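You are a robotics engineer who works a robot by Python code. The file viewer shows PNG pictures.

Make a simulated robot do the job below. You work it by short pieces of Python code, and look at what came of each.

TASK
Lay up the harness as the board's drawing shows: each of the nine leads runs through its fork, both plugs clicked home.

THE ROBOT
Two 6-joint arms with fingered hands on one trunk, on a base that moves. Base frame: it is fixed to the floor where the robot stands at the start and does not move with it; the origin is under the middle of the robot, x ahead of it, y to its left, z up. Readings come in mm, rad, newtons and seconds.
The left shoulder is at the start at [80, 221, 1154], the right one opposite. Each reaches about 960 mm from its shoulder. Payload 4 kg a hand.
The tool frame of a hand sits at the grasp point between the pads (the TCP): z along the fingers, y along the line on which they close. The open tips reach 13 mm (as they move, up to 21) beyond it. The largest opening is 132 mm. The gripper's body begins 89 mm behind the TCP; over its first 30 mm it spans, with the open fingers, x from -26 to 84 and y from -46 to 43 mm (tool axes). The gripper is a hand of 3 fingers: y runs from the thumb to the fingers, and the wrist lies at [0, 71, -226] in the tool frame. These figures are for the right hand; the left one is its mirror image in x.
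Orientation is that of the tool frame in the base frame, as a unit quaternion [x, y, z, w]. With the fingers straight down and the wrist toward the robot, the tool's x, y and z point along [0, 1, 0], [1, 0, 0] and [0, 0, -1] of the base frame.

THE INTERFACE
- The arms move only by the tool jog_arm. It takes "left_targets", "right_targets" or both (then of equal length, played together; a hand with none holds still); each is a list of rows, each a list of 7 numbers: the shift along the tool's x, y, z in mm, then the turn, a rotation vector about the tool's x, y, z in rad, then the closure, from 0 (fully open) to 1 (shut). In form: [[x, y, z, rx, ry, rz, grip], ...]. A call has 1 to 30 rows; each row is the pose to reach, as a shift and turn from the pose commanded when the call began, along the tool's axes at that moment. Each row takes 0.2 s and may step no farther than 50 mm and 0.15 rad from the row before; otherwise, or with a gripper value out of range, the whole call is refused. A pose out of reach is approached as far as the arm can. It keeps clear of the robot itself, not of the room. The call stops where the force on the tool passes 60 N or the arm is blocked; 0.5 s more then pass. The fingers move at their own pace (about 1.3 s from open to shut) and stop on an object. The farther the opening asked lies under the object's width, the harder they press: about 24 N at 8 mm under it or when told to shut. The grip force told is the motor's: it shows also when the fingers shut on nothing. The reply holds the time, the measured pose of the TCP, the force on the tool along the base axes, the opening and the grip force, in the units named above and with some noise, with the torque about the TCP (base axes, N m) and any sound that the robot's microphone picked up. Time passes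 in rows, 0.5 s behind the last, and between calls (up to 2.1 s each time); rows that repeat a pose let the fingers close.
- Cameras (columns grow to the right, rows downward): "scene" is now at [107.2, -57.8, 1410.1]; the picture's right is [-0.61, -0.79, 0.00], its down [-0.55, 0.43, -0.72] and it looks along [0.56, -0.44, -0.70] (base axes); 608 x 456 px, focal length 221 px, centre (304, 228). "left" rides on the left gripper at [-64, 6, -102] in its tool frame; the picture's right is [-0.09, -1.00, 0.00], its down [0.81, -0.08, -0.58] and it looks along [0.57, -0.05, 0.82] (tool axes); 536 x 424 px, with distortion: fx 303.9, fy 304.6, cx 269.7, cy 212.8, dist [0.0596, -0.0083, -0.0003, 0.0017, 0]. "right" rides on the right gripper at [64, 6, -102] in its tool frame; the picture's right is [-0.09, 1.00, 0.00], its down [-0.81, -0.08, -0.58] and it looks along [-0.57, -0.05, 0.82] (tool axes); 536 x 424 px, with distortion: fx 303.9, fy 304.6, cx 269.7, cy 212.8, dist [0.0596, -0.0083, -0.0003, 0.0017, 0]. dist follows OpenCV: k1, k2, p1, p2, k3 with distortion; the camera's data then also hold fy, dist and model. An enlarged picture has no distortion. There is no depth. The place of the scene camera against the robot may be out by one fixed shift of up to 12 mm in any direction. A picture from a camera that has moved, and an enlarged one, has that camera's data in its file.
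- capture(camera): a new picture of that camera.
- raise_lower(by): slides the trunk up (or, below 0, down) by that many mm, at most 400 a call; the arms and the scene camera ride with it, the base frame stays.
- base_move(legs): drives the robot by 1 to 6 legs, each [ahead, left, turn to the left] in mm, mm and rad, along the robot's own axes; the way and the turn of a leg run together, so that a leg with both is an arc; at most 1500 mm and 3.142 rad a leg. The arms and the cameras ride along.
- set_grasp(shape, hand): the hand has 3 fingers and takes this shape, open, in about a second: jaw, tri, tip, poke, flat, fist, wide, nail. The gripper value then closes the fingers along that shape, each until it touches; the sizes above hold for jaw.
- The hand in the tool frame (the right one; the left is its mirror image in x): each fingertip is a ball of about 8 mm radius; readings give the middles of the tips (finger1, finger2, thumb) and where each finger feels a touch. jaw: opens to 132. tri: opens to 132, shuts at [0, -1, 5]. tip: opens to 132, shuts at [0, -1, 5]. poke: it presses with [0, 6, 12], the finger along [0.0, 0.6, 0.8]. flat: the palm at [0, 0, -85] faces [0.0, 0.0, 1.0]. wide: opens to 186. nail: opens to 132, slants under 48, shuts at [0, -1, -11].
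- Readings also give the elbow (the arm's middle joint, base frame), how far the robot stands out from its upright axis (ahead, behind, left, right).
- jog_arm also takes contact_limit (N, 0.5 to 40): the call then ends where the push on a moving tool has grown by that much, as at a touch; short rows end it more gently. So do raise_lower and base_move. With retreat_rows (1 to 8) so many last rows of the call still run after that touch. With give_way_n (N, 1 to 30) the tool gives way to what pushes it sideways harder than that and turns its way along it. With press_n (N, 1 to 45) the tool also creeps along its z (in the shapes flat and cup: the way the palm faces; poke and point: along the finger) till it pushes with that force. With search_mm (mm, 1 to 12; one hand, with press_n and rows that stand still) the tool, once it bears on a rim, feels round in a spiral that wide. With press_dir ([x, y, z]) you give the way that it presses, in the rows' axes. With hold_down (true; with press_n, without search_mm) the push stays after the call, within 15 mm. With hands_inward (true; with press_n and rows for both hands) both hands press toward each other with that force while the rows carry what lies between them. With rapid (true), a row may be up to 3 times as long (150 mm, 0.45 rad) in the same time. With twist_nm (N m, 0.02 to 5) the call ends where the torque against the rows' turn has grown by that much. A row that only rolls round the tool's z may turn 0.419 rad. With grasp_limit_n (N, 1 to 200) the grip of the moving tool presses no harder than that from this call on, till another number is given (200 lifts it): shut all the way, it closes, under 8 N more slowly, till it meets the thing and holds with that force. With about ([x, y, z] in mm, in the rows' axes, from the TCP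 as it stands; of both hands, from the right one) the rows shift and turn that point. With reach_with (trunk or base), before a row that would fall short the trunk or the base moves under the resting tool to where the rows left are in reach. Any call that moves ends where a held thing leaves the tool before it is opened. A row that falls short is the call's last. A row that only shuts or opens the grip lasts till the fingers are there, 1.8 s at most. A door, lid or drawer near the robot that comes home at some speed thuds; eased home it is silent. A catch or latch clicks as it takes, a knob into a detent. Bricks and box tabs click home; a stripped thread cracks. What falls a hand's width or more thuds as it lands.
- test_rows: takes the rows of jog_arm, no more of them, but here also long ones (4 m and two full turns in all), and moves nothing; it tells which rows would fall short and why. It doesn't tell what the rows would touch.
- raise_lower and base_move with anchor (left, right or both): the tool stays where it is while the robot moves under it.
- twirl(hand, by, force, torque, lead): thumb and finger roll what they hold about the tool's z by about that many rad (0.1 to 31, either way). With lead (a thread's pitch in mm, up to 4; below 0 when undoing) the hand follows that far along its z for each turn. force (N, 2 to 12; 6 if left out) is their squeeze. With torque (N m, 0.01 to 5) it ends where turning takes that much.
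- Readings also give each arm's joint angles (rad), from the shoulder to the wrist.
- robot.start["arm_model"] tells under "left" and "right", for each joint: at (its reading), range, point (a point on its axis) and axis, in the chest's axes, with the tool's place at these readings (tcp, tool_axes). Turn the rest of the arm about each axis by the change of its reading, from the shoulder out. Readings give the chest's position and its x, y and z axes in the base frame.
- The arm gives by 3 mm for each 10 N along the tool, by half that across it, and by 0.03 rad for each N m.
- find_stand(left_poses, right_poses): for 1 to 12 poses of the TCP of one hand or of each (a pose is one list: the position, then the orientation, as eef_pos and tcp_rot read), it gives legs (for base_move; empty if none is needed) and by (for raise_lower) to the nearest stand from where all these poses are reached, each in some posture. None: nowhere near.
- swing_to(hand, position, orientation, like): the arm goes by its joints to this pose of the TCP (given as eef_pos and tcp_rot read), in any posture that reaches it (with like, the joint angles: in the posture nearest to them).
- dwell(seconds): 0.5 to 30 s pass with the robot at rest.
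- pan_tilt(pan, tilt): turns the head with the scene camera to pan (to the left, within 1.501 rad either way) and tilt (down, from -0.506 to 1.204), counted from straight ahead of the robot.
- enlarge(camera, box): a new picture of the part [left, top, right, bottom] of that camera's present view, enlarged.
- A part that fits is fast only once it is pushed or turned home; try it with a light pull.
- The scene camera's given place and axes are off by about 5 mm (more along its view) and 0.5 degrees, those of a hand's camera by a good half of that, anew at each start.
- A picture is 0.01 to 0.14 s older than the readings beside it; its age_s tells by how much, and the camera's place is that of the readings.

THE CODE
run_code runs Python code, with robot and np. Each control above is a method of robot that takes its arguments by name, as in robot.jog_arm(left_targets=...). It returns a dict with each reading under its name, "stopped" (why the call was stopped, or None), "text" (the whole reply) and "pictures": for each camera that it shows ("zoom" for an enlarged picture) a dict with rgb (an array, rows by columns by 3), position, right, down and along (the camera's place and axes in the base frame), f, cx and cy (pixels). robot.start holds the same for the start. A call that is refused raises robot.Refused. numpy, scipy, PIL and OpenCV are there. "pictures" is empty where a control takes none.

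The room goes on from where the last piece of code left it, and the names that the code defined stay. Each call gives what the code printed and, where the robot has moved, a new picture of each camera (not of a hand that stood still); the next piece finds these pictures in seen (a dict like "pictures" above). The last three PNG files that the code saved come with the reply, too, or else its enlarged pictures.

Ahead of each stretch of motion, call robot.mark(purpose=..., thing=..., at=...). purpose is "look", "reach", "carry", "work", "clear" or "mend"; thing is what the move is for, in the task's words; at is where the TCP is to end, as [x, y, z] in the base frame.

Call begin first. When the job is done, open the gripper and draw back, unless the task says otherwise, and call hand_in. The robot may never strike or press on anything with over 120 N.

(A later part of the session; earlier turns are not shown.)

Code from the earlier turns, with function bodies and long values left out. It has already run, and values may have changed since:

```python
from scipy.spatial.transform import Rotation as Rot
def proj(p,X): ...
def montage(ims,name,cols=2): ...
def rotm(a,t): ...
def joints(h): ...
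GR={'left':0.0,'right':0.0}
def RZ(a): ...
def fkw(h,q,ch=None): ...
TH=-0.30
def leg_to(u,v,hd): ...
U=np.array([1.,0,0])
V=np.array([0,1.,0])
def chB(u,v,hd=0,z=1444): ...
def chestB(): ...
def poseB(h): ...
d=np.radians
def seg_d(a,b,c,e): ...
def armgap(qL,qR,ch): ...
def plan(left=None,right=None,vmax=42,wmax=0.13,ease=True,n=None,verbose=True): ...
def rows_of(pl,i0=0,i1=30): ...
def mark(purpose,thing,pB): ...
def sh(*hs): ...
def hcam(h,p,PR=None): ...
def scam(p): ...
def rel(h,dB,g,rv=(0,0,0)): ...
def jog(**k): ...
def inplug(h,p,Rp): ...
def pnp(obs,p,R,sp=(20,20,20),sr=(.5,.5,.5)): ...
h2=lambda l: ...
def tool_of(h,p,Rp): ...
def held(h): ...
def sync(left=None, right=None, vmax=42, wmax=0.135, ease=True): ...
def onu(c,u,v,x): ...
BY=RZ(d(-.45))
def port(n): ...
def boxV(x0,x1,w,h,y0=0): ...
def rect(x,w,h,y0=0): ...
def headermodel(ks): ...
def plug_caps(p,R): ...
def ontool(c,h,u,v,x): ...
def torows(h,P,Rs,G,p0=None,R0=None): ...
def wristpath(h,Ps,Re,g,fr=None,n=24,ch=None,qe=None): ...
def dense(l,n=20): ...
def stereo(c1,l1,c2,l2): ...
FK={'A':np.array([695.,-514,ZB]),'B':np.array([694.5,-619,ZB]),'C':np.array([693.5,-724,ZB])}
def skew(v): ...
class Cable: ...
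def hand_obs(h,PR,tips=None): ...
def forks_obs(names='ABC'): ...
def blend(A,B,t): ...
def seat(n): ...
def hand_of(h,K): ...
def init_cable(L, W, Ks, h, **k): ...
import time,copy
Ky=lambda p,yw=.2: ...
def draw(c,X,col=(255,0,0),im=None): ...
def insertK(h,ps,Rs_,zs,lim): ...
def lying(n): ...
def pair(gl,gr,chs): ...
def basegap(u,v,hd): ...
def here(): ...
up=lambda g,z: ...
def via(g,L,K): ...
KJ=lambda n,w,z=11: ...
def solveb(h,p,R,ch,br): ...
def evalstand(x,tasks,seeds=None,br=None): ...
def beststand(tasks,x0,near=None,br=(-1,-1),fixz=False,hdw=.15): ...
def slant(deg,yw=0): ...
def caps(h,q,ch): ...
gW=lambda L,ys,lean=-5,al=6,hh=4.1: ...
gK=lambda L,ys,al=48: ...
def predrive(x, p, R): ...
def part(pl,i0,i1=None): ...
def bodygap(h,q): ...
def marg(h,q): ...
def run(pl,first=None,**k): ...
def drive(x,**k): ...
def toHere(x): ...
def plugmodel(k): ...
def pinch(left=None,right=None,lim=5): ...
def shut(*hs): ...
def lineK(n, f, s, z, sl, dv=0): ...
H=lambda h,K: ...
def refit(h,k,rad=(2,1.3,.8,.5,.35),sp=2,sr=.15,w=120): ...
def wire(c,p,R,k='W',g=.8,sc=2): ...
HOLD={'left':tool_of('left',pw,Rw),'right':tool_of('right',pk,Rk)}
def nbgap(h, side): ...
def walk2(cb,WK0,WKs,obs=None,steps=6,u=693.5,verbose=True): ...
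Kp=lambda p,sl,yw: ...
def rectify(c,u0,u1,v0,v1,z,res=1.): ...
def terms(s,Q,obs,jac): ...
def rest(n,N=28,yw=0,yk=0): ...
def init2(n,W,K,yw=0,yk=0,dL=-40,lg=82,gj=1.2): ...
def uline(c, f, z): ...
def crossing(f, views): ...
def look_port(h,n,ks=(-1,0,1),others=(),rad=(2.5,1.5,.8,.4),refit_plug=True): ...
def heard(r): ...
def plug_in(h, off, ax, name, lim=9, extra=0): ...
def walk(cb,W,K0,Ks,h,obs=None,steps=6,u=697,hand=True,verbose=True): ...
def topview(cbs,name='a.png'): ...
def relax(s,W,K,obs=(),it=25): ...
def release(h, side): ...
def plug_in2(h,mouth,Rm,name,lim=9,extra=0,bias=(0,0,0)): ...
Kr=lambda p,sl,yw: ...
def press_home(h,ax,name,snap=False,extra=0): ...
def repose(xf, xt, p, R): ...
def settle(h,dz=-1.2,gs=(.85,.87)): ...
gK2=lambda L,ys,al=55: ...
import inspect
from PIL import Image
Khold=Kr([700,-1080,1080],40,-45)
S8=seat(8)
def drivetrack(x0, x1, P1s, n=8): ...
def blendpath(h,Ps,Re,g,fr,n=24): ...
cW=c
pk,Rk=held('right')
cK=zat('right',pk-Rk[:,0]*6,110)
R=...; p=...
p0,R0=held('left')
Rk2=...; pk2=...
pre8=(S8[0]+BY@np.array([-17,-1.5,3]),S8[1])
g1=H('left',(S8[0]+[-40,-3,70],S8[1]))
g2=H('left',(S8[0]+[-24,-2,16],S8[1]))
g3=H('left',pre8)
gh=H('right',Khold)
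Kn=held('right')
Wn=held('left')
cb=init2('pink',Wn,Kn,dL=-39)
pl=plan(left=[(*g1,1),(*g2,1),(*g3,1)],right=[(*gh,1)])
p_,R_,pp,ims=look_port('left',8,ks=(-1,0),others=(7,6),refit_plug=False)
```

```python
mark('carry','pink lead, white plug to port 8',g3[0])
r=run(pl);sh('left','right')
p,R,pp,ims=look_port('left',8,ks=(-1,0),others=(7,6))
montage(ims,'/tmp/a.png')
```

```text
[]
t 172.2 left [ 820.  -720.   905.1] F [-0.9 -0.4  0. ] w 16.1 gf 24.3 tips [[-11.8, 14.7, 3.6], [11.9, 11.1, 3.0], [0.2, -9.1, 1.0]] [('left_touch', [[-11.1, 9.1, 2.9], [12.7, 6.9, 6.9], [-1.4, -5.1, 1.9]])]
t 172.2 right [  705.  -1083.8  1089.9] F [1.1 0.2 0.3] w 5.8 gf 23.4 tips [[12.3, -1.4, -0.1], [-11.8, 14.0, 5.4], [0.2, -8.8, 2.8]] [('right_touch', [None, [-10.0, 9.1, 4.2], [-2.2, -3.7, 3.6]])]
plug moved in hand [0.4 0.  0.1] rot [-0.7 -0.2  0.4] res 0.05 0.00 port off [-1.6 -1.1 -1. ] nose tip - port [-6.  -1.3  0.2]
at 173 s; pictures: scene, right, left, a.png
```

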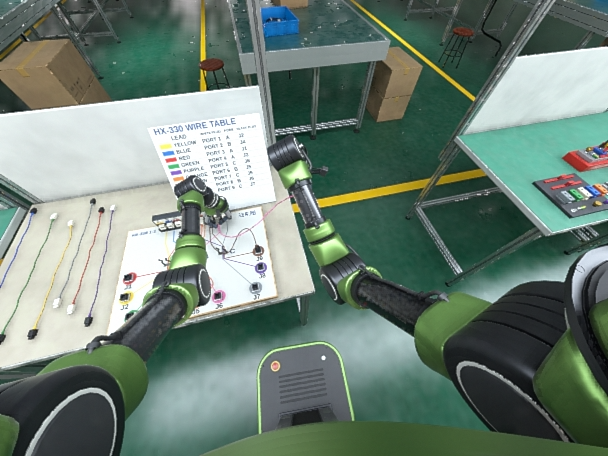

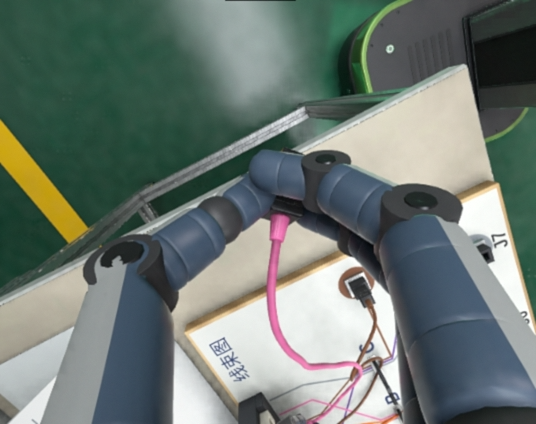

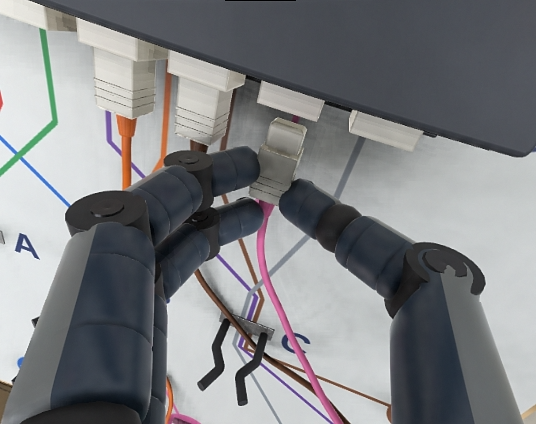

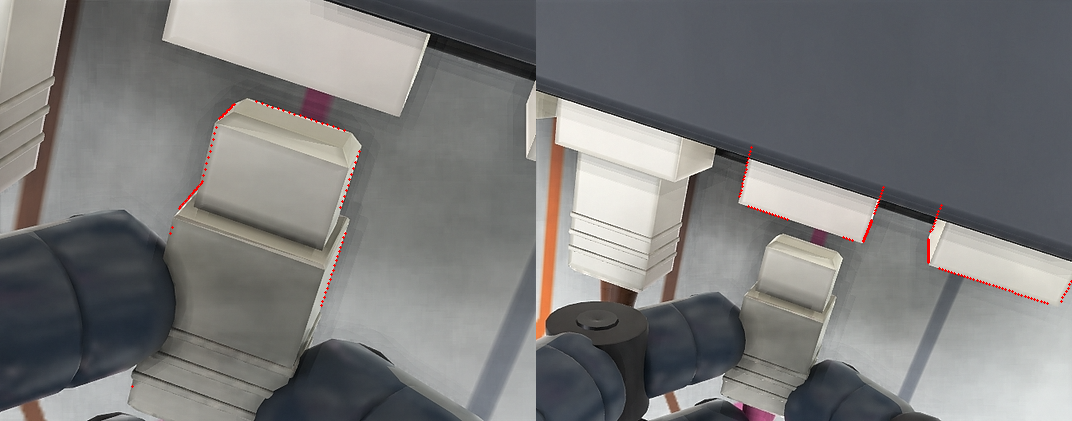

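```python
off=p+R[:,0]*20.1-pp;off[2]-=.2
ok=plug_in('left',off,BY[:,0],'pink lead, white plug into port 8');print(ok)
```

```text
["stopped in row 6 (left hand): the force on the tool changed by as much as was asked; the commanded pose now lies on the row's line, as far along as the tool got"]
t 174.7 left [ 831.2 -718.7  906.7] F [ 0.  -0.8  1. ] w 16.1 gf 24.4 tips [[-11.8, 14.7, 3.6], [11.9, 11.1, 3.0], [0.2, -9.1, 1.0]] [('left_touch', [[-11.0, 8.7, 2.3], [12.0, 7.2, 6.2], [-1.3, -5.2, 1.8]])]
depth 5.2 side [0.  0.1 1.6]
['heard: snap']
t 176.1 left [ 837.8 -717.8  906.4] F [-11.1  -2.9   1.7] w 16.0 gf 23.9 tips [[-11.8, 14.7, 3.6], [11.9, 11.1, 3.0], [0.2, -9.1, 1.0]] [('left_touch', [[-11.0, 9.1, 3.3], [12.0, 6.6, 6.3], [-1.2, -5.7, 2.3]])]
went 6.6
[]
t 177.3 left [ 836.1 -718.   908. ] F [ 6.1 -2.5 -2. ] w 16.0 gf 23.7 tips [[-11.7, 14.1, 4.5], [11.9, 11.1, 3.0], [0.2, -9.1, 1.0]] [('left_touch', [[-11.0, 9.0, 2.7], [10.9, 6.3, 5.8], [-1.2, -5.1, 1.5]])]
pull 6.1 N, moved -1.7
True
at 178 s; pictures: scene, left
```

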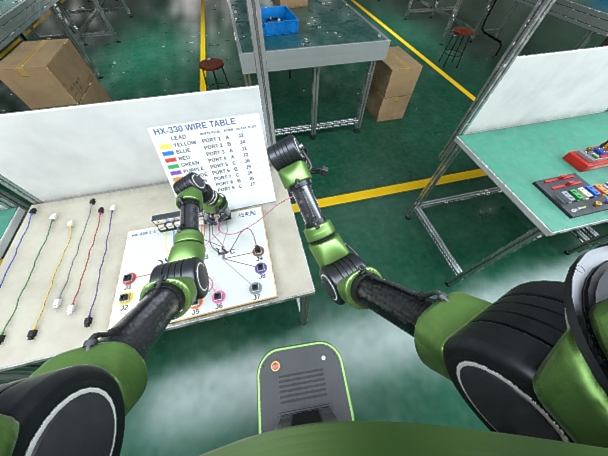

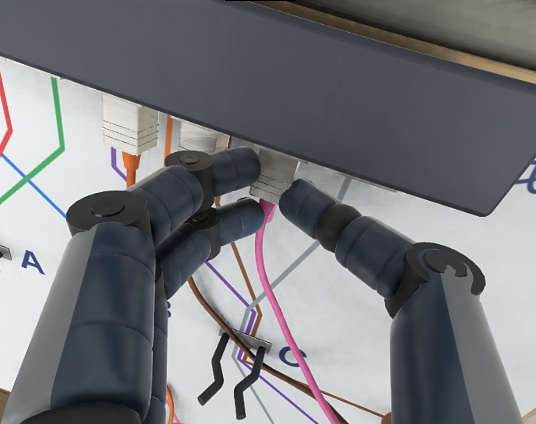

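```python
W8=seat(8);Kn=held('right');cb=init2('pink',W8,Kn,dL=-39);ch=chestB()
def showsweep(cb,W,K0,Ks,h='right',obs=None,pts=()):
    cb=copy.deepcopy(cb);out=[]
    for K in Ks:
        for t in (.25,.5,.75,1):
            Kt=blend(K0,K,t);cb.relax(W,Kt,obs if obs is not None else (),25)
            X=dense(list(cb.X),4);info=[]
            for p_ in pts:
                dd=np.linalg.norm(X[:,:2]-np.array(p_)[:2],axis=1);i=dd.argmin();info.append('%4.0f/%4.0f'%(dd[i],X[i,2]))
            q,e=solveb(h,*H(h,Kt),ch,-1)
            print(Kt[0].round(0),'at697',np.nan_to_num(cb.at(697)[1:]).round(0),'T %.0f'%cb.T,info,q.round(2),'m %.2f'%(marg(h,q)-3*e))
        K0=K;out.append(copy.deepcopy(cb))
    return out
Ks=[Kr([610,-930,1190],45,-50),Kr([540,-720,1190],55,-50),Kr([490,-540,1110],65,-40),Kr([480,-490,1020],70,-30)]
o=showsweep(cb,W8,Kn,Ks,obs=forks_obs(),pts=[(650,-800),(697,-724),(697,-619)])
```

```text
[  680. -1043.  1106.] at697 [-1024.  1122.] T 390 ['  89/ 912', '  71/ 897', ' 140/ 897'] [-0.44  0.54  1.71 -0.57 -1.86 -2.79] m 0.15
[  657. -1005.  1134.] at697 [-945. 1128.] T 386 ['  76/ 928', '  63/ 902', ' 137/ 898'] [-0.52  0.56  1.78 -0.63 -1.96 -2.75] m 0.05
[ 633. -968. 1162.] at697 [-845. 1008.] T 399 ['  61/ 974', '  56/ 913', ' 134/ 902'] [-0.6   0.59  1.82 -0.69 -2.01 -2.72] m -0.17
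[ 610. -930. 1190.] at697 [-809. 1005.] T 443 ['  43/1042', '  50/ 932', ' 132/ 909'] [-0.69  0.64  1.85 -0.76 -2.01 -2.7 ] m -0.50
[ 592. -878. 1190.] at697 [-764.  959.] T 394 ['  13/1113', '  31/ 934', ' 123/ 911'] [-0.8   0.65  1.82 -0.78 -2.01 -2.6 ] m -0.52
[ 575. -825. 1190.] at697 [-736.  944.] T 382 ['  32/1154', '  11/ 941', ' 111/ 918'] [-0.9   0.68  1.77 -0.8  -2.01 -2.49] m -0.50
[ 558. -772. 1190.] at697 [-715.  945.] T 391 ['  78/1140', '   9/ 946', '  96/ 940'] [-0.99  0.71  1.7  -0.82 -2.01 -2.37] m -0.44
[ 540. -720. 1190.] at697 [-697.  956.] T 430 [' 109/ 987', '  26/ 951', '  78/ 963'] [-1.08  0.75  1.61 -0.83 -2.01 -2.25] m -0.35
[ 528. -675. 1170.] at697 [-681.  947.] T 425 [' 127/ 957', '  40/ 932', '  58/ 986'] [-1.14  0.76  1.52 -0.8  -2.01 -2.14] m -0.04
[ 515. -630. 1150.] at697 [-667.  945.] T 445 [' 139/ 930', '  50/ 926', '  43/ 972'] [-1.2   0.77  1.41 -0.77 -1.93 -2.04] m 0.08
[ 502. -585. 1130.] at697 [-654.  949.] T 508 [' 148/ 926', '  58/ 926', '  30/ 965'] [-1.26  0.81  1.27 -0.76 -1.82 -1.93] m 0.18
[ 490. -540. 1110.] at697 [-643.  959.] T 714 [' 155/ 927', '  66/ 931', '  20/ 969'] [-1.31  0.86  1.11 -0.76 -1.71 -1.82] m 0.30
[ 488. -528. 1088.] at697 [-640.  946.] T 630 [' 156/ 917', '  67/ 921', '  17/ 952'] [-1.32  0.84  1.06 -0.75 -1.63 -1.79] m 0.38
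[ 485. -515. 1065.] at697 [-637.  935.] T 583 [' 157/ 912', '  68/ 914', '  14/ 940'] [-1.32  0.84  1.   -0.74 -1.54 -1.76] m 0.47
[ 482. -502. 1042.] at697 [-634.  926.] T 558 [' 158/ 906', '  69/ 909', '  12/ 930'] [-1.33  0.84  0.93 -0.74 -1.45 -1.72] m 0.48
[ 480. -490. 1020.] at697 [-637.  917.] T 562 [' 156/ 903', '  68/ 904', '  14/ 920'] [-1.34  0.84  0.85 -0.75 -1.35 -1.68] m 0.40
at 178 s; pictures: none, as the robot has not moved
```

```python
def lean(K,a,ax=V): return K[0],rotm(ax,d(-a))@K[1]
Ks=[lean(Kr([585,-950,1175],45,-50),18),lean(Kr([505,-790,1190],45,-60),24),lean(Kr([480,-610,1140],55,-55),14),Kr([485,-485,1060],70,-35)]
o=showsweep(cb,W8,Kn,Ks,obs=forks_obs(),pts=[(650,-800),(697,-724),(697,-619)])
```

```text
[  674. -1048.  1102.] at697 [-1014.  1120.] T 403 ['  88/ 915', '  71/ 899', ' 140/ 898'] [-0.44  0.47  1.8  -0.59 -1.81 -2.77] m 0.20
[  644. -1015.  1126.] at697 [-911. 1054.] T 414 ['  74/ 938', '  64/ 906', ' 138/ 899'] [-0.54  0.43  1.95 -0.67 -1.86 -2.72] m 0.15
[ 615. -983. 1151.] at697 [-833.  990.] T 457 ['  57/ 983', '  58/ 920', ' 136/ 904'] [-0.65  0.41  2.07 -0.78 -1.91 -2.67] m 0.10
[ 585. -950. 1175.] at697 [-807. 1006.] T 607 ['  38/1041', '  55/ 945', ' 136/ 914'] [-0.78  0.4   2.15 -0.91 -1.94 -2.62] m 0.07
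[ 565. -910. 1179.] at697 [-780.  987.] T 550 ['  12/1056', '  42/ 951', ' 130/ 918'] [-0.9   0.42  2.12 -1.   -1.98 -2.54] m 0.03
[ 545. -870. 1182.] at697 [-759.  980.] T 553 ['  14/1081', '  29/ 961', ' 124/ 929'] [-1.    0.46  2.07 -1.09 -2.01 -2.45] m -0.06
[ 525. -830. 1186.] at697 [-743.  983.] T 620 ['  39/1093', '  17/ 976', ' 117/ 944'] [-1.1   0.5   2.   -1.17 -2.01 -2.36] m -0.22
[ 505. -790. 1190.] at697 [-731.  993.] T 835 ['  62/1087', '   6/ 990', ' 109/ 972'] [-1.19  0.55  1.91 -1.23 -2.01 -2.26] m -0.37
[ 499. -745. 1178.] at697 [-712.  974.] T 637 ['  89/1023', '  12/ 973', '  93/ 970'] [-1.23  0.59  1.79 -1.18 -2.01 -2.15] m -0.32
[ 492. -700. 1165.] at697 [-696.  964.] T 586 [' 109/ 990', '  28/ 961', '  77/ 972'] [-1.28  0.64  1.65 -1.13 -2.01 -2.04] m -0.23
[ 486. -655. 1152.] at697 [-682.  962.] T 608 [' 126/ 974', '  40/ 950', '  61/ 980'] [-1.31  0.7   1.49 -1.07 -2.01 -1.93] m -0.10
[ 480. -610. 1140.] at697 [-669.  966.] T 732 [' 139/ 959', '  50/ 947', '  46/ 985'] [-1.34  0.78  1.31 -1.02 -1.98 -1.81] m 0.02
[ 481. -579. 1120.] at697 [-658.  957.] T 669 [' 146/ 938', '  57/ 936', '  35/ 972'] [-1.35  0.8   1.22 -0.94 -1.87 -1.76] m 0.14
[ 482. -548. 1100.] at697 [-648.  951.] T 668 [' 152/ 927', '  63/ 929', '  25/ 962'] [-1.35  0.82  1.12 -0.87 -1.75 -1.72] m 0.26
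[ 484. -516. 1080.] at697 [-638.  949.] T 726 [' 157/ 919', '  68/ 924', '  16/ 954'] [-1.35  0.86  1.   -0.81 -1.61 -1.69] m 0.40
[ 485. -485. 1060.] at697 [-628.  948.] T 892 [' 162/ 918', '  74/ 922', '   7/ 951'] [-1.34  0.91  0.84 -0.77 -1.45 -1.66] m 0.39
at 178 s; pictures: none, as the robot has not moved
```

```python
def plugof(h,P,R): return P+R@HOLD[h][0],R@HOLD[h][1]
def simpath(cb,W,w,h='right',obs=None,pts=(),every=2,u=697):
    cb=copy.deepcopy(cb)
    for i,(P,R,g) in enumerate(w):
        K=plugof(h,P,R);cb.relax(W,K,obs if obs is not None else (),25)
        if i%every==every-1:
            X=dense(list(cb.X),4);info=[]
            for p_ in pts:
                dd=np.linalg.norm(X[:,:2]-np.array(p_)[:2],axis=1);j=dd.argmin();info.append('%3.0f/%4.0f'%(dd[j],X[j,2]))
            print(K[0].round(0),'nose',K[1][:,0].round(1),'at',np.nan_to_num(cb.at(u)[1:]).round(0),'T %.0f'%cb.T,info)
    return cb
Klay=Kr([487,-478,1050],70,-35);ge=H('right',Klay)
wr=wristpath('right',[[590,-960,1175],[505,-790,1190],[478,-610,1150],ge[0]],ge[1],1)
cbl=simpath(cb,W8,wr,obs=forks_obs(),pts=[(650,-800),(697,-724),(697,-619)])
qR=solveb('right',*ge,ch,-1)[0];print(qR)
Pl,Rl=poseB('left')
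for P in [(700,-330,1080),(620,-280,1080),(560,-230,1100),(640,-250,1060),(520,-200,1080)]:
    for yw in (0,20,40):
        R_=RZ(d(yw))@Rl;q,e=solveb('left',np.array(P,float),R_,ch,-1);print(P,yw,q.round(2),'m %.2f'%(marg('left',q)-3*e),'gap %.0f'%armgap(q,qR,ch))
```

```text
[  664. -1042.  1117.] nose [-0.3 -0.5 -0.8] at [-966. 1108.] T 466 [' 87/ 938', ' 72/ 910', '141/ 901']
[  627. -1000.  1148.] nose [-0.2 -0.4 -0.9] at [-853. 1023.] T 570 [' 68/ 999', ' 66/ 929', '139/ 907']
[ 593. -952. 1166.] nose [-0.  -0.3 -1. ] at [-809. 1013.] T 680 [' 39/1048', ' 57/ 952', '137/ 916']
[ 559. -899. 1175.] nose [ 0.  -0.2 -1. ] at [-778. 1006.] T 776 ['  6/1073', ' 43/ 972', '132/ 928']
[ 528. -840. 1181.] nose [ 0.1 -0.1 -1. ] at [-753. 1006.] T 989 [' 27/1089', ' 26/ 991', '124/ 952']
[ 506. -780. 1184.] nose [ 0.1 -0.  -1. ] at [-733. 1006.] T 1211 [' 59/1089', '  9/1003', '111/ 982']
[ 493. -718. 1178.] nose [ 0. -0. -1.] at [-713. 1000.] T 1226 [' 89/1044', ' 11/1001', ' 94/ 992']
[ 482. -655. 1163.] nose [ 0. -0. -1.] at [-692.  990.] T 1206 ['114/1009', ' 31/ 987', ' 73/1006']
[ 478. -600. 1144.] nose [-0. -0. -1.] at [-674.  983.] T 1215 ['134/ 987', ' 47/ 969', ' 52/1001']
[ 478. -553. 1120.] nose [-0.1 -0.  -1. ] at [-659.  973.] T 1146 ['148/ 954', ' 58/ 952', ' 36/ 987']
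[ 481. -512. 1089.] nose [-0.1 -0.1 -1. ] at [-643.  960.] T 1005 ['156/ 934', ' 67/ 936', ' 21/ 968']
[ 487. -478. 1050.] nose [-0.2 -0.3 -0.9] at [-626.  943.] T 820 ['163/ 914', ' 74/ 918', '  5/ 944']
[-1.344  0.944  0.743 -0.774 -1.41  -1.612]
(700, -330, 1080) 0 [ 0.8   0.73  1.28  0.52 -2.01  1.24] m -0.51 gap -103
(700, -330, 1080) 20 [ 0.8   0.71  1.32  0.53 -1.99  1.56] m 0.01 gap -102
(700, -330, 1080) 40 [ 0.78  0.69  1.35  0.47 -1.85  1.87] m 0.16 gap -104
(620, -280, 1080) 0 [ 0.96  0.68  1.4   0.53 -2.01  1.12] m -0.97 gap -75
(620, -280, 1080) 20 [ 0.95  0.65  1.43  0.55 -2.01  1.46] m -0.38 gap -73
(620, -280, 1080) 40 [ 0.94  0.63  1.46  0.51 -1.96  1.77] m 0.05 gap -70
(560, -230, 1100) 0 [ 1.1   0.71  1.41  0.53 -2.01  1.02] m -1.37 gap -52
(560, -230, 1100) 20 [ 1.09  0.68  1.44  0.57 -2.01  1.36] m -0.75 gap -51
(560, -230, 1100) 40 [ 1.08  0.66  1.47  0.54 -2.01  1.68] m -0.17 gap -52
(640, -250, 1060) 0 [ 0.97  0.76  1.17  0.48 -2.01  1.03] m -0.51 gap -82
(640, -250, 1060) 20 [ 0.96  0.73  1.22  0.52 -2.    1.38] m 0.01 gap -78
(640, -250, 1060) 40 [ 0.95  0.71  1.26  0.49 -1.85  1.7 ] m 0.15 gap -80
(520, -200, 1080) 0 [ 1.19  0.7   1.36  0.48 -2.01  0.89] m -1.31 gap -36
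(520, -200, 1080) 20 [ 1.18  0.67  1.39  0.54 -2.01  1.25] m -0.72 gap -34
(520, -200, 1080) 40 [ 1.17  0.65  1.43  0.54 -2.01  1.57] m -0.14 gap -35
at 178 s; pictures: none, as the robot has not moved
```

```python
Ksw=Kr([535,-570,1175],60,-50);Klow=Kr([480,-495,985],70,-30)
tasks=[dict(right=H('right',Klay)),dict(right=H('right',Klow)),dict(right=H('right',KJ(6,-V))),dict(right=H('right',KJ(6,-V,40)))]
x2=np.array([125,-620,-.1,1459.6]);print(evalstand(x2,tasks,None,dict(left=-1,right=-1)))
ch2=chB(*x2);qR=solveb('right',*ge,ch2,-1)[0]
for P in [(760,-400,1060),(760,-330,1060),(700,-330,1080),(700,-250,1060),(620,-280,1080),(760,-250,1050)]:
    for yw in (0,25):
        R_=RZ(d(yw))@Rl;q,e=solveb('left',np.array(P,float),R_,ch2,-1);print(P,yw,q.round(2),'m %.2f'%(marg('left',q)-3*e),'gap %.0f'%armgap(q,qR,ch2))
```

```text
(np.float64(0.25872086690817003), np.float64(127.88626398335725), [{'right': array([-1.115,  0.163,  2.052, -0.664, -1.67 , -2.122])}, {'right': array([-1.088,  0.028,  2.009, -0.603, -1.469, -2.096])}, {'right': array([-0.087, -0.287,  1.925,  0.871, -0.985,  2.669])}, {'right': array([-0.087, -0.287,  2.009,  0.832, -1.041,  2.743])}])
(760, -400, 1060) 0 [ 0.14  0.47  1.66  0.5  -1.96  1.87] m 0.05 gap 2
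(760, -400, 1060) 25 [ 0.12  0.46  1.68  0.36 -1.8   2.24] m 0.21 gap -2
(760, -330, 1060) 0 [ 0.28  0.49  1.63  0.52 -2.    1.76] m 0.00 gap 22
(760, -330, 1060) 25 [ 0.26  0.48  1.65  0.41 -1.84  2.13] m 0.17 gap 20
(700, -330, 1080) 0 [ 0.3   0.38  1.88  0.57 -2.01  1.82] m -0.47 gap 30
(700, -330, 1080) 25 [ 0.28  0.37  1.9   0.43 -1.97  2.17] m 0.04 gap 28
(700, -250, 1060) 0 [ 0.46  0.41  1.77  0.57 -2.01  1.64] m -0.47 gap 47
(700, -250, 1060) 25 [ 0.44  0.39  1.8   0.47 -1.95  2.01] m 0.05 gap 45
(620, -280, 1080) 0 [ 0.47  0.25  2.1   0.64 -2.01  1.76] m -1.02 gap 54
(620, -280, 1080) 25 [ 0.44  0.23  2.12  0.51 -2.01  2.09] m -0.31 gap 53
(760, -250, 1050) 0 [ 0.42  0.53  1.53  0.53 -2.01  1.61] m -0.03 gap 42
(760, -250, 1050) 25 [ 0.41  0.51  1.56  0.44 -1.84  1.99] m 0.17 gap 39
at 178 s; pictures: none, as the robot has not moved
```

```python
for v_ in (-620,-700,-780):
  for u_,hd in ((125,-.1),(60,0),(125,.2),(200,.1)):
    x=np.array([u_,v_,hd,1459.6]);c_=chB(*x);qR=solveb('right',*ge,c_,-1)[0]
    Pp=c_[0]+c_[1]@np.array([520,420,-400.]);qL=solveb('left',Pp,c_[1]@RZ(d(35))@Rl,c_,-1)[0]
    print(x[:3],'lay',qR.round(2),'gap %.0f'%armgap(qL,qR,c_),'bg %.0f'%basegap(*x[:3]),'| -V',solveb('right',*H('right',KJ(6,-V)),c_,-1)[0].round(2),'| -U',solveb('right',*H('right',KJ(6,-U)),c_,-1)[0].round(2))
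```

```text
[ 125.  -620.    -0.1] lay [-1.12  0.16  2.05 -0.66 -1.67 -2.12] gap 46 bg 222 | -V [-0.09 -0.29  1.92  0.87 -0.98  2.67] | -U [-0.96 -0.27  1.91 -1.05 -1.65 -1.01]
[  60. -620.    0.] lay [-0.92  0.21  1.99 -0.61 -1.61 -2.17] gap 114 bg 268 | -V [ 0.03 -0.17  1.83  0.87 -1.01  2.67] | -U [-0.74 -0.2   1.85 -1.04 -1.55 -1.08]
[ 125.  -620.     0.2] lay [-0.94  0.03  2.22 -0.73 -1.76 -2.07] gap 129 bg 222 | -V [ 0.34 -0.46  2.04  0.95 -1.06  2.53] | -U [-0.81 -0.43  2.03 -1.04 -1.76 -0.9 ]
[ 200.  -620.     0.1] lay [-1.2   0.01  2.24 -0.81 -1.85 -1.98] gap 65 bg 174 | -V [ 0.22 -0.61  2.13  0.98 -1.    2.48] | -U [-1.16 -0.47  2.05 -1.01 -1.97 -0.75]
[ 125.  -700.    -0.1] lay [-1.21  0.33  1.82 -0.71 -1.66 -2.02] gap -17 bg 176 | -V [-0.37 -0.26  1.9   0.68 -0.79  2.93] | -U [-1.12 -0.1   1.75 -1.05 -1.79 -0.95]
[  60. -700.    0.] lay [-1.02  0.36  1.76 -0.66 -1.6  -2.06] gap 59 bg 226 | -V [-0.22 -0.15  1.81  0.72 -0.83  2.89] | -U [-0.91 -0.05  1.7  -1.05 -1.7  -1.  ]
[ 125.  -700.     0.2] lay [-1.02  0.21  1.99 -0.76 -1.76 -1.99] gap 74 bg 164 | -V [-0.03 -0.45  2.04  0.74 -0.78  2.85] | -U [-0.96 -0.24  1.89 -1.04 -1.91 -0.86]
[ 200.  -700.     0.1] lay [-1.25  0.2   2.   -0.83 -1.85 -1.91] gap -5 bg 109 | -V [-0.27 -0.58  2.11  0.67 -0.64  2.95] | -U [-1.25 -0.26  1.9  -1.01 -2.01 -0.75]
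[ 125.  -780.    -0.1] lay [-1.27  0.51  1.53 -0.73 -1.62 -1.91] gap -75 bg 149 | -V [-0.62 -0.18  1.83  0.42 -0.67 -3.02] | -U [-1.22  0.09  1.55 -1.04 -1.87 -0.88]
[  60. -780.    0.] lay [-1.1   0.54  1.48 -0.7  -1.56 -1.94] gap -2 bg 199 | -V [-0.44 -0.08  1.74  0.51 -0.7  -3.13] | -U [-1.02  0.13  1.5  -1.05 -1.78 -0.92]
[ 125.  -780.     0.2] lay [-1.07  0.39  1.72 -0.78 -1.74 -1.89] gap 43 bg 120 | -V [-0.35 -0.36  1.98  0.39 -0.62 -2.99] | -U [-1.04 -0.04  1.7  -1.04 -1.99 -0.82]
[ 200.  -780.     0.1] lay [-1.29  0.38  1.73 -0.82 -1.81 -1.83] gap -57 bg 58 | -V [-0.64 -0.46  2.05  0.13 -0.54 -2.69] | -U [-1.3  -0.05  1.71 -1.01 -2.01 -0.74]
at 178 s; pictures: none, as the robot has not moved
```

```python
def drivepath(x0,x1,P0,R0,n=8):
    c0,C0=chB(*x0);lg=leg_to(x1[0],x1[1],x1[2]+TH) if np.allclose(x0,here(),atol=3) else None;out=[]
    for t in np.linspace(0,1,n+1)[1:]:
        th=lg[2]*t;dd=RZ(x0[2]+th/2)@np.array([lg[0]*t,lg[1]*t,0])*np.sinc(th/2/np.pi);C=RZ(x0[2]+th);M=C@C0.T
        out.append((c0+dd+M@(P0-c0),M@R0,1))
    return out
x2=np.array([85,-640,.03,1459.6]);ch2=chB(*x2)
wr0=wristpath('right',[[600,-975,1150],[548,-905,1172]],None,1,n=8,qe=np.array([-.62,-1.8,-2.45]))
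cb1=simpath(cb,W8,wr0,obs=forks_obs(),pts=[(650,-800),(697,-724),(697,-619)])
dp=drivepath(here(),x2,*wr0[-1][:2]);print('drive')
cb2=simpath(cb1,W8,dp,obs=forks_obs(),pts=[(650,-800),(697,-724),(697,-619)],every=1)
q,e=solveb('right',*wr0[-1][:2],chestB(),-1);print(q,marg('right',q))
print(solveb('right',*ge,ch2,-1),solveb('right',*H('right',KJ(6,-U)),ch2,-1))
```

```text
[  645. -1019.  1115.] nose [-0.3 -0.5 -0.8] at [-877.  993.] T 407 [' 72/ 935', ' 63/ 904', '137/ 899']
[ 601. -969. 1140.] nose [-0.2 -0.4 -0.9] at [-809.  967.] T 448 [' 42/ 994', ' 52/ 920', '133/ 904']
[ 570. -928. 1156.] nose [-0.2 -0.3 -0.9] at [-785.  975.] T 522 [' 18/1035', ' 44/ 942', '131/ 915']
[ 549. -897. 1164.] nose [-0.1 -0.3 -1. ] at [-771.  982.] T 596 ['  1/1051', ' 38/ 955', '129/ 923']
drive
[ 547. -855. 1164.] nose [-0.1 -0.3 -1. ] at [-747.  960.] T 475 [' 26/1081', ' 21/ 952', '118/ 926']
[ 544. -813. 1164.] nose [-0.1 -0.3 -1. ] at [-729.  949.] T 434 [' 56/1087', '  5/ 946', '107/ 928']
[ 541. -772. 1164.] nose [-0.1 -0.3 -1. ] at [-713.  946.] T 421 [' 86/1000', ' 11/ 948', ' 94/ 942']
[ 536. -730. 1164.] nose [-0.1 -0.3 -1. ] at [-699.  948.] T 428 ['106/ 977', ' 25/ 946', ' 79/ 955']
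[ 531. -688. 1164.] nose [-0.1 -0.3 -1. ] at [-686.  956.] T 455 ['123/ 971', ' 37/ 944', ' 64/ 997']
[ 526. -647. 1164.] nose [-0.1 -0.3 -1. ] at [-673.  969.] T 519 ['136/ 962', ' 47/ 948', ' 48/1006']
[ 520. -605. 1164.] nose [-0.1 -0.3 -1. ] at [-661.  986.] T 683 ['145/ 957', ' 56/ 954', ' 35/1013']
[ 513. -564. 1164.] nose [-0.1 -0.3 -1. ] at [-649. 1002.] T 1221 ['154/ 963', ' 65/ 963', ' 24/1019']
[-0.825  0.236  2.351 -0.62  -1.8   -2.45 ] 0.20712445838165827
(array([-0.977,  0.199,  2.004, -0.658, -1.656, -2.12 ]), np.float64(3.175022748196709e-05)) (array([-0.83 , -0.227,  1.876, -1.052, -1.653, -1.015]), np.float64(9.189618385277608e-07))
at 178 s; pictures: none, as the robot has not moved
```

```python
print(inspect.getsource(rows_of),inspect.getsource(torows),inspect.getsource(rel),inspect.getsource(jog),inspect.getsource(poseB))
if '_poseB' not in globals():
    _poseB=poseB;VIRT={}
    def poseB(h): return VIRT[h] if h in VIRT else _poseB(h)
def relposes(h,side):
    P,R=poseB(h);return [(P+np.array(x,float),R,g) for x,g in(([1,-side*1.,0],.86),([1,-side*1.7,3],.85),([0,-side*1.7,11],.84),([-2,-side*1.5,26],.82))]
def prepend(pl,pre):
    n=len(next(iter(pre.values())));out={}
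    for h in pl:
        w=pre.get(h) or [(*_poseB(h),GR[h])]*n
        out[h]=(np.r_[[x[0] for x in w],pl[h][0]],np.r_[[x[1] for x in w],pl[h][1]],np.r_[[x[2] for x in w],pl[h][2]])
    return out
import contextlib
@contextlib.contextmanager
def virt(pre):
    g0=dict(GR)
    for h,w in pre.items(): VIRT[h]=w[-1][:2];GR[h]=w[-1][2]
    try: yield
    finally: VIRT.clear();GR.update(g0)
x2=np.array([85,-665,.03,1459.6]);ch2=chB(*x2);ch=chestB()
qp=np.array([.5,.4,1.7,.3,-1.45,.4]);Pp,Rp=fkw('left',qp,ch)[:2];print(Pp,fkw('left',qp,ch2)[0],armgap(qp,solveb('right',*ge,ch2,-1)[0],ch2))
pre={'left':relposes('left',1)}
with virt(pre):
    wl=wristpath('left',[[815,-700,1000],[790,-610,1075],Pp],Rp,.82,fr=[.05,.4,1],n=24,qe=qp)
    wr0=wristpath('right',[[600,-975,1155],[548,-905,1178]],None,1,n=24,qe=np.array([-.62,-1.8,-2.45]))
    pl=sync(wl,wr0)
pl=prepend(pl,pre);print(pl['left'][0].round(0),pl['left'][2].round(2))
```

```text
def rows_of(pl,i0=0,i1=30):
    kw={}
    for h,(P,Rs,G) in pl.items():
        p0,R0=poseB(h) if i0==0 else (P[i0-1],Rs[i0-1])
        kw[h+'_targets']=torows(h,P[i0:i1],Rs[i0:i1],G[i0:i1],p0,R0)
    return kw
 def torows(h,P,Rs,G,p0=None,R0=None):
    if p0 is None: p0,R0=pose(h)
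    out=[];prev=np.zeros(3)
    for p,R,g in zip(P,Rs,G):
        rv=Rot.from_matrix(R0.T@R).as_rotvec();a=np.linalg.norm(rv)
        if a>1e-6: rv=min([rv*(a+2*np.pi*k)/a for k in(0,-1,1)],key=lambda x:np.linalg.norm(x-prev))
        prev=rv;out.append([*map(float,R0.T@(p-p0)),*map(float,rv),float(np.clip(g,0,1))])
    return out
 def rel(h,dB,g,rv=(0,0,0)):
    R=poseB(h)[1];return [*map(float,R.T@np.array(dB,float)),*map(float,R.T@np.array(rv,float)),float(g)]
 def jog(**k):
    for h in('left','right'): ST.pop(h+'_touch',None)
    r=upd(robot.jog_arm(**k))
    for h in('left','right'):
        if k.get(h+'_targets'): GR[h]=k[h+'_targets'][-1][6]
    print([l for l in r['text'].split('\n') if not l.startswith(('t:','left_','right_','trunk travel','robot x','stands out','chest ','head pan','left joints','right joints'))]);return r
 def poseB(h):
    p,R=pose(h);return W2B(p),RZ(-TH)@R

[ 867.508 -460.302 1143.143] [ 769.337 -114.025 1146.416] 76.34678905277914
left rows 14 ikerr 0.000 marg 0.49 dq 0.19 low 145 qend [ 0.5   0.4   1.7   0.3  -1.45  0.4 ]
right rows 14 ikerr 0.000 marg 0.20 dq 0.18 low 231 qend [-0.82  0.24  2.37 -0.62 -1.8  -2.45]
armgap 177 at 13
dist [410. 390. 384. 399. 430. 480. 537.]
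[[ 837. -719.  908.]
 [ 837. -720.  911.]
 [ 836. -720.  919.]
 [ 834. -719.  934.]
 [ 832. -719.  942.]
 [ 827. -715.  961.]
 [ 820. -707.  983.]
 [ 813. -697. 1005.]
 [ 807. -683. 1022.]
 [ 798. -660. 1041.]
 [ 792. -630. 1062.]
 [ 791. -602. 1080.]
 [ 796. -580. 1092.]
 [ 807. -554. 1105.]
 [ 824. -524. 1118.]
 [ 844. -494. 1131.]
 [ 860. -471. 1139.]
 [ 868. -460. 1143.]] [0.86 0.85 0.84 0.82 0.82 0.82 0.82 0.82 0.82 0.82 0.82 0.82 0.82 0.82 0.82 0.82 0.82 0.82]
at 178 s; pictures: none, as the robot has not moved
```

```python
mark('clear','pink lead, white plug',pl['left'][0][-1])
r=run(pl);sh('left','right')
if not r['stopped']:
    dp=drivepath(here(),x2,*poseB('right'));mark('carry','pink lead toward fork B',dp[-1][0]);print(dp[-1][0]);drive(x2);sh('left','right')
```

```text
[]
t 182.4 left [ 862.9 -461.1 1140.8] F [-0.7 -0.2  0.2] w 24.0 gf 0.1 tips [[-11.2, 20.3, 4.9], [11.8, 19.6, 6.4], [-0.2, -21.0, 4.4]] []
t 182.4 right [ 545.7 -904.7 1180.3] F [ 0.6  0.5 -0.5] w 6.1 gf 24.6 tips [[12.3, -1.4, -0.1], [-11.8, 14.0, 5.4], [0.2, -8.8, 2.8]] [('right_touch', [None, [-9.0, 9.0, 3.6], [-2.3, -4.6, 2.6]])]
[ 510.585 -596.894 1180.3  ]
drive None [  88.05 -663.3     0.03 1460.  ]
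t 185.2 left [ 770.3 -115.  1142.1] F [-0.6 -0.8  0.8] w 24.0 gf 0.1 tips [[-11.2, 20.3, 4.9], [11.8, 19.6, 6.4], [-0.2, -21.0, 4.4]] []
t 185.2 right [ 510.3 -595.  1179.4] F [ 1.   0.2 -0.6] w 5.8 gf 23.3 tips [[12.3, -1.4, -0.1], [-11.8, 14.0, 5.4], [0.2, -8.8, 2.8]] [('right_touch', [None, [-8.8, 9.0, 5.0], [-1.7, -4.0, 3.7]])]
at 185 s; pictures: scene, right, left
```

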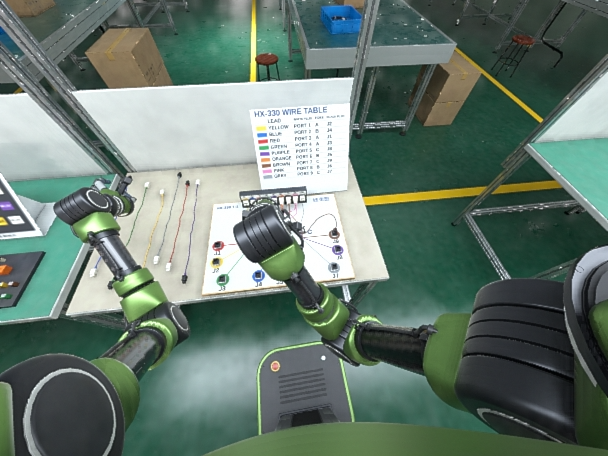

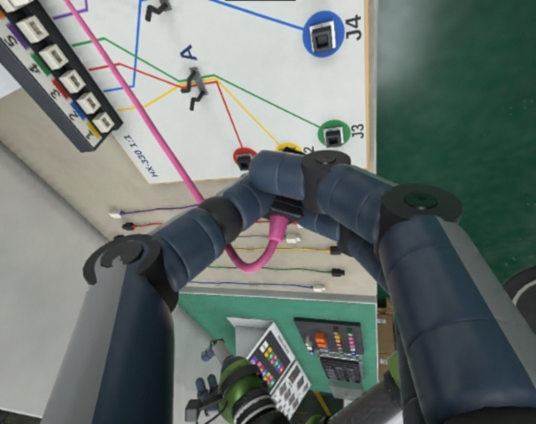

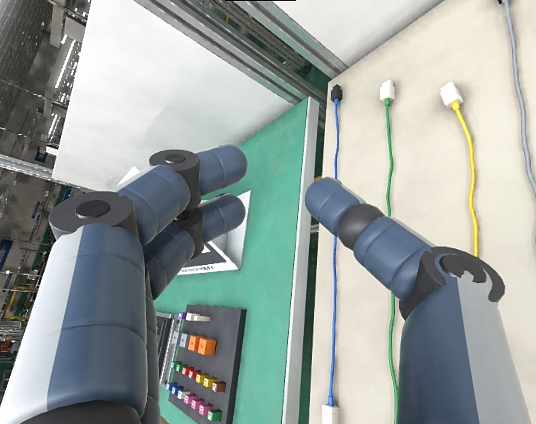

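```python
Kn=held('right');cb=init2('pink',W8,Kn,dL=-39);ch=chestB();print(Kn[0],Kn[1][:,0],cb.at(697))
for Ks in ([Kp([492,-500,1110],70,10),Kp([490,-468,1050],68,5),Kp([484,-462,1000],65,5),Kp([484,-470,965],65,5)],):
    o=showsweep(cb,W8,Kn,Ks,obs=None,pts=[(697,-619)])
```

```text
[ 510.791 -586.784 1171.077] [-0.086 -0.256 -0.963] [ 697.    -657.698 1003.926]
[ 506. -565. 1156.] at697 [-652.  993.] T 1041 ['  27/1011'] [-0.92  0.27  2.26 -0.81 -1.88 -2.27] m 0.13
[ 501. -543. 1141.] at697 [-646.  984.] T 968 ['  22/ 997'] [-0.98  0.32  2.13 -0.94 -1.98 -2.09] m 0.03
[ 497. -522. 1125.] at697 [-641.  976.] T 961 ['  18/ 987'] [-1.03  0.39  1.98 -1.03 -2.01 -1.91] m -0.31
[ 492. -500. 1110.] at697 [-636.  971.] T 1038 ['  13/ 977'] [-1.06  0.46  1.82 -1.07 -2.01 -1.72] m -0.79
[ 492. -492. 1095.] at697 [-634.  960.] T 848 ['  12/ 965'] [-1.07  0.46  1.77 -1.04 -2.01 -1.65] m -0.79
[ 491. -484. 1080.] at697 [-632.  950.] T 725 ['  10/ 953'] [-1.07  0.47  1.71 -1.01 -2.01 -1.58] m -0.78
[ 490. -476. 1065.] at697 [-630.  940.] T 645 ['   9/ 944'] [-1.08  0.47  1.65 -0.98 -2.01 -1.52] m -0.77
[ 490. -468. 1050.] at697 [-628.  931.] T 592 ['   7/ 934'] [-1.08  0.48  1.59 -0.95 -2.01 -1.45] m -0.75
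[ 488. -466. 1038.] at697 [-629.  922.] T 529 ['   8/ 925'] [-1.08  0.48  1.57 -0.92 -2.01 -1.42] m -0.70
[ 487. -465. 1025.] at697 [-630.  913.] T 483 ['   8/ 915'] [-1.08  0.47  1.54 -0.89 -2.01 -1.39] m -0.65
[ 486. -464. 1012.] at697 [-630.  905.] T 450 ['   9/ 906'] [-1.08  0.47  1.51 -0.86 -2.01 -1.37] m -0.60
[ 484. -462. 1000.] at697 [-631.  897.] T 425 ['   9/ 899'] [-1.07  0.46  1.48 -0.84 -2.01 -1.34] m -0.54
[ 484. -464.  991.] at697 [-632.  890.] T 397 ['  10/ 891'] [-1.07  0.45  1.47 -0.83 -2.01 -1.32] m -0.48
[ 484. -466.  982.] at697 [-634.  883.] T 376 ['  11/ 885'] [-1.07  0.44  1.46 -0.82 -2.01 -1.31] m -0.42
[ 484. -468.  974.] at697 [-635.  877.] T 363 ['  12/ 878'] [-1.07  0.43  1.45 -0.81 -2.01 -1.29] m -0.36
[ 484. -470.  965.] at697 [-636.  871.] T 344 ['  13/ 871'] [-1.06  0.42  1.44 -0.8  -2.01 -1.28] m -0.30
at 185 s; pictures: none, as the robot has not moved
```

```python
Ks=[Kp([512,-510,1100],85,25),Kp([512,-465,1030],86,15),Kp([505,-452,985],86,15),Kp([500,-455,945],86,15)]
o=showsweep(cb,W8,Kn,Ks,obs=None,pts=[(697,-619)])
```

```text
[ 511. -568. 1153.] at697 [-652.  991.] T 907 ['  28/1010'] [-0.9   0.22  2.3  -0.75 -1.78 -2.27] m 0.23
[ 511. -548. 1136.] at697 [-648.  978.] T 745 ['  23/ 994'] [-0.96  0.21  2.22 -0.86 -1.78 -2.08] m 0.23
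[ 512. -529. 1118.] at697 [-644.  965.] T 650 ['  20/ 977'] [-1.02  0.22  2.13 -0.96 -1.8  -1.88] m 0.21
[ 512. -510. 1100.] at697 [-641.  954.] T 596 ['  17/ 965'] [-1.07  0.24  2.02 -1.04 -1.85 -1.69] m 0.16
[ 512. -499. 1082.] at697 [-638.  943.] T 535 ['  15/ 951'] [-1.09  0.25  1.94 -1.05 -1.85 -1.6 ] m 0.15
[ 512. -488. 1065.] at697 [-636.  932.] T 495 ['  13/ 939'] [-1.11  0.26  1.86 -1.07 -1.86 -1.51] m 0.14
[ 512. -476. 1048.] at697 [-633.  923.] T 468 ['  11/ 927'] [-1.12  0.28  1.78 -1.07 -1.87 -1.42] m 0.13
[ 512. -465. 1030.] at697 [-631.  915.] T 452 ['   9/ 919'] [-1.14  0.31  1.68 -1.07 -1.89 -1.33] m 0.12
[ 510. -462. 1019.] at697 [-631.  910.] T 438 ['   9/ 913'] [-1.15  0.31  1.65 -1.07 -1.87 -1.3 ] m 0.13
[ 508. -458. 1008.] at697 [-631.  904.] T 426 ['   9/ 906'] [-1.15  0.3   1.62 -1.06 -1.86 -1.27] m 0.14
[ 507. -455.  996.] at697 [-631.  899.] T 417 ['   9/ 901'] [-1.16  0.3   1.59 -1.05 -1.85 -1.23] m 0.16
[ 505. -452.  985.] at697 [-630.  895.] T 410 ['   8/ 896'] [-1.16  0.3   1.56 -1.04 -1.84 -1.2 ] m 0.17
[ 504. -453.  975.] at697 [-632.  889.] T 392 ['  10/ 890'] [-1.17  0.3   1.54 -1.04 -1.83 -1.18] m 0.18
[ 502. -454.  965.] at697 [-633.  883.] T 377 ['  10/ 884'] [-1.17  0.29  1.52 -1.03 -1.82 -1.15] m 0.19
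[ 501. -454.  955.] at697 [-634.  878.] T 364 ['  11/ 878'] [-1.17  0.28  1.5  -1.03 -1.8  -1.13] m 0.20
[ 500. -455.  945.] at697 [-635.  872.] T 353 ['  12/ 873'] [-1.17  0.28  1.48 -1.02 -1.79 -1.1 ] m 0.22
at 185 s; pictures: none, as the robot has not moved
```

```python
Ks=[Kp([525,-500,1110],85,25),Kp([532,-445,1050],84,5),Kp([530,-432,1005],84,0),Kp([525,-428,960],84,0)]
o=showsweep(cb,W8,Kn,Ks,obs=None,pts=[(697,-619)])
print(armgap(joints('left'),solveb('right',*H('right',Ks[2]),ch,-1)[0],ch))
```

```text
[ 514. -565. 1156.] at697 [-651.  994.] T 923 ['  26/1011'] [-0.89  0.23  2.29 -0.75 -1.78 -2.27] m 0.23
[ 518. -543. 1141.] at697 [-644.  983.] T 770 ['  20/ 999'] [-0.96  0.24  2.2  -0.86 -1.78 -2.08] m 0.23
[ 521. -522. 1125.] at697 [-639.  974.] T 682 ['  15/ 985'] [-1.01  0.26  2.1  -0.96 -1.8  -1.9 ] m 0.21
[ 525. -500. 1110.] at697 [-633.  965.] T 635 ['  11/ 974'] [-1.05  0.29  1.98 -1.03 -1.84 -1.71] m 0.17
[ 527. -486. 1095.] at697 [-629.  955.] T 580 ['   7/ 959'] [-1.08  0.33  1.88 -1.07 -1.88 -1.6 ] m 0.12
[ 528. -472. 1080.] at697 [-625.  947.] T 545 ['   5/ 949'] [-1.09  0.37  1.76 -1.09 -1.93 -1.49] m 0.08
[ 530. -459. 1065.] at697 [-621.  939.] T 524 ['   2/ 941'] [-1.11  0.42  1.64 -1.09 -1.98 -1.38] m 0.03
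[ 532. -445. 1050.] at697 [-616.  934.] T 514 ['   2/ 932'] [-1.12  0.47  1.51 -1.08 -2.01 -1.26] m -0.05
[ 532. -442. 1039.] at697 [-616.  925.] T 483 ['   2/ 925'] [-1.12  0.48  1.46 -1.07 -2.01 -1.21] m -0.06
[ 531. -438. 1028.] at697 [-616.  918.] T 458 ['   2/ 917'] [-1.12  0.49  1.41 -1.06 -2.01 -1.16] m -0.07
[ 530. -435. 1016.] at697 [-616.  911.] T 438 ['   2/ 910'] [-1.13  0.5   1.36 -1.04 -2.01 -1.11] m -0.07
[ 530. -432. 1005.] at697 [-616.  905.] T 422 ['   2/ 904'] [-1.13  0.51  1.31 -1.02 -2.01 -1.06] m -0.07
[ 529. -431.  994.] at697 [-617.  898.] T 404 ['   1/ 897'] [-1.13  0.51  1.28 -1.01 -2.01 -1.03] m -0.02
[ 528. -430.  982.] at697 [-618.  891.] T 390 ['   1/ 891'] [-1.14  0.51  1.25 -1.   -2.   -0.99] m 0.01
[ 526. -429.  971.] at697 [-619.  885.] T 377 ['   2/ 885'] [-1.14  0.51  1.22 -0.99 -1.98 -0.96] m 0.02
[ 525. -428.  960.] at697 [-620.  880.] T 367 ['   2/ 880'] [-1.14  0.51  1.18 -0.97 -1.97 -0.93] m 0.04
-31.196795339597017
at 185 s; pictures: none, as the robot has not moved
```

```python
qL=joints('left');cb0=o[1]
for sl,yw in ((70,-35),(78,-45),(84,-55),(84,-40),(60,-35)):
  for P in ([505,-460,1040],[500,-450,985],[520,-445,1040]):
    K=Kr(P,sl,yw);c_=copy.deepcopy(cb0);c_.relax(W8,blend(Ks[1],K,.5),(),25);c_.relax(W8,K,(),60);g=H('right',K);q,e=solveb('right',*g,ch,-1)
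    cam=hcam('right',dict(seen['right']),g);cam['dist']=None
    print(sl,yw,P,c_.at(697)[1:].round(0),'T %.0f'%c_.T,'m %.2f'%(marg('right',q)-3*e),'gap %.0f'%armgap(qL,q,ch),'fork px',np.round(proj(cam,FK['B']+[0,0,50])))
```

```text
70 -35 [505, -460, 1040] [-614.  937.] T 662 m 0.40 gap 76 fork px [-148. -134.]
70 -35 [500, -450, 985] [-614.  905.] T 493 m 0.51 gap 57 fork px [-341. -175.]
70 -35 [520, -445, 1040] [-602.  940.] T 655 m 0.42 gap 79 fork px [-169. -196.]
78 -45 [505, -460, 1040] [-620.  934.] T 621 m 0.40 gap 58 fork px [-114.  -68.]
78 -45 [500, -450, 985] [-621.  902.] T 464 m 0.50 gap 42 fork px [-248.  -54.]
78 -45 [520, -445, 1040] [-610.  937.] T 610 m 0.42 gap 58 fork px [-143. -120.]
84 -55 [505, -460, 1040] [-625.  933.] T 610 m 0.35 gap 34 fork px [-61. -10.]
84 -55 [500, -450, 985] [-626.  901.] T 454 m 0.43 gap 21 fork px [-151.   28.]
84 -55 [520, -445, 1040] [-615.  935.] T 596 m 0.37 gap 33 fork px [-90. -49.]
84 -40 [505, -460, 1040] [-624.  935.] T 636 m 0.55 gap 71 fork px [-168. -159.]
84 -40 [500, -450, 985] [-625.  903.] T 470 m 0.65 gap 59 fork px [-336. -151.]
84 -40 [520, -445, 1040] [-614.  937.] T 620 m 0.57 gap 68 fork px [-209. -230.]
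60 -35 [505, -460, 1040] [-608.  936.] T 668 m 0.28 gap 79 fork px [-120.  -79.]
60 -35 [500, -450, 985] [-608.  905.] T 506 m 0.39 gap 49 fork px [-296. -128.]
60 -35 [520, -445, 1040] [-596.  939.] T 667 m 0.31 gap 77 fork px [-129. -128.]
at 185 s; pictures: none, as the robot has not moved
```

```python
cs=scam(seen['scene'])['position'];print(cs)
def sight(X,qs,ch,cs=None):
    cs=scam(seen['scene'])['position'] if cs is None else cs
    return min(seg_d(cs+(X-cs)*.12,X,a,b)-r for h,q in qs.items() for a,b,r in caps(h,q,ch))
print('now',sight(FK['B']+[0,0,60],dict(right=joints('right')),ch))
for sl,yw in ((60,-10),(70,-20),(70,-35),(84,-55),(84,-70),(84,-80),(90,-90),(90,-105)):
  for P in ([510,-458,1045],[525,-448,1045]):
    K=Kr(P,sl,yw);g=H('right',K);q,e=solveb('right',*g,ch,-1);cam=hcam('right',dict(seen['right']),g);cam['dist']=None
    print(sl,yw,P,'m %.2f'%(marg('right',q)-3*e),'gap %.0f'%armgap(qL,q,ch),'gap(.75) %.0f'%armgap(qL+[.25,0,0,0,0,0],q,ch),'fork px',np.round(proj(cam,FK['B']+[0,0,50])),'sight %.0f'%sight(FK['B']+[0,0,60],dict(right=q),ch))
```

```text
[ 195.228 -670.032 1696.3  ]
now -32.80169908044694
60 -10 [510, -458, 1045] m 0.46 gap 95 gap(.75) 133 fork px [-112. -387.] sight 79
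60 -10 [525, -448, 1045] m 0.47 gap 95 gap(.75) 140 fork px [ -85. -428.] sight 77
70 -20 [510, -458, 1045] m 0.53 gap 105 gap(.75) 131 fork px [-198. -370.] sight 69
70 -20 [525, -448, 1045] m 0.55 gap 107 gap(.75) 137 fork px [-193. -435.] sight 75
70 -35 [510, -458, 1045] m 0.40 gap 80 gap(.75) 107 fork px [-137. -144.] sight 84
70 -35 [525, -448, 1045] m 0.42 gap 86 gap(.75) 113 fork px [-143. -189.] sight 86
84 -55 [510, -458, 1045] m 0.35 gap 37 gap(.75) 66 fork px [-59. -21.] sight 112
84 -55 [525, -448, 1045] m 0.37 gap 39 gap(.75) 71 fork px [-77. -53.] sight 116
84 -70 [510, -458, 1045] m 0.15 gap 8 gap(.75) 40 fork px [18. 67.] sight 128
84 -70 [525, -448, 1045] m 0.17 gap 14 gap(.75) 45 fork px [ 3. 47.] sight 131
84 -80 [510, -458, 1045] m 0.02 gap -2 gap(.75) 28 fork px [ 62. 107.] sight 138
84 -80 [525, -448, 1045] m 0.04 gap 7 gap(.75) 35 fork px [48. 92.] sight 141
90 -90 [510, -458, 1045] m -0.29 gap -25 gap(.75) 3 fork px [105. 116.] sight 158
90 -90 [525, -448, 1045] m -0.19 gap -12 gap(.75) 13 fork px [ 92. 103.] sight 159
90 -105 [510, -458, 1045] m -1.04 gap -21 gap(.75) 8 fork px [159. 149.] sight 167
90 -105 [525, -448, 1045] m -0.93 gap -25 gap(.75) 13 fork px [146. 140.] sight 157
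at 185 s; pictures: none, as the robot has not moved
```

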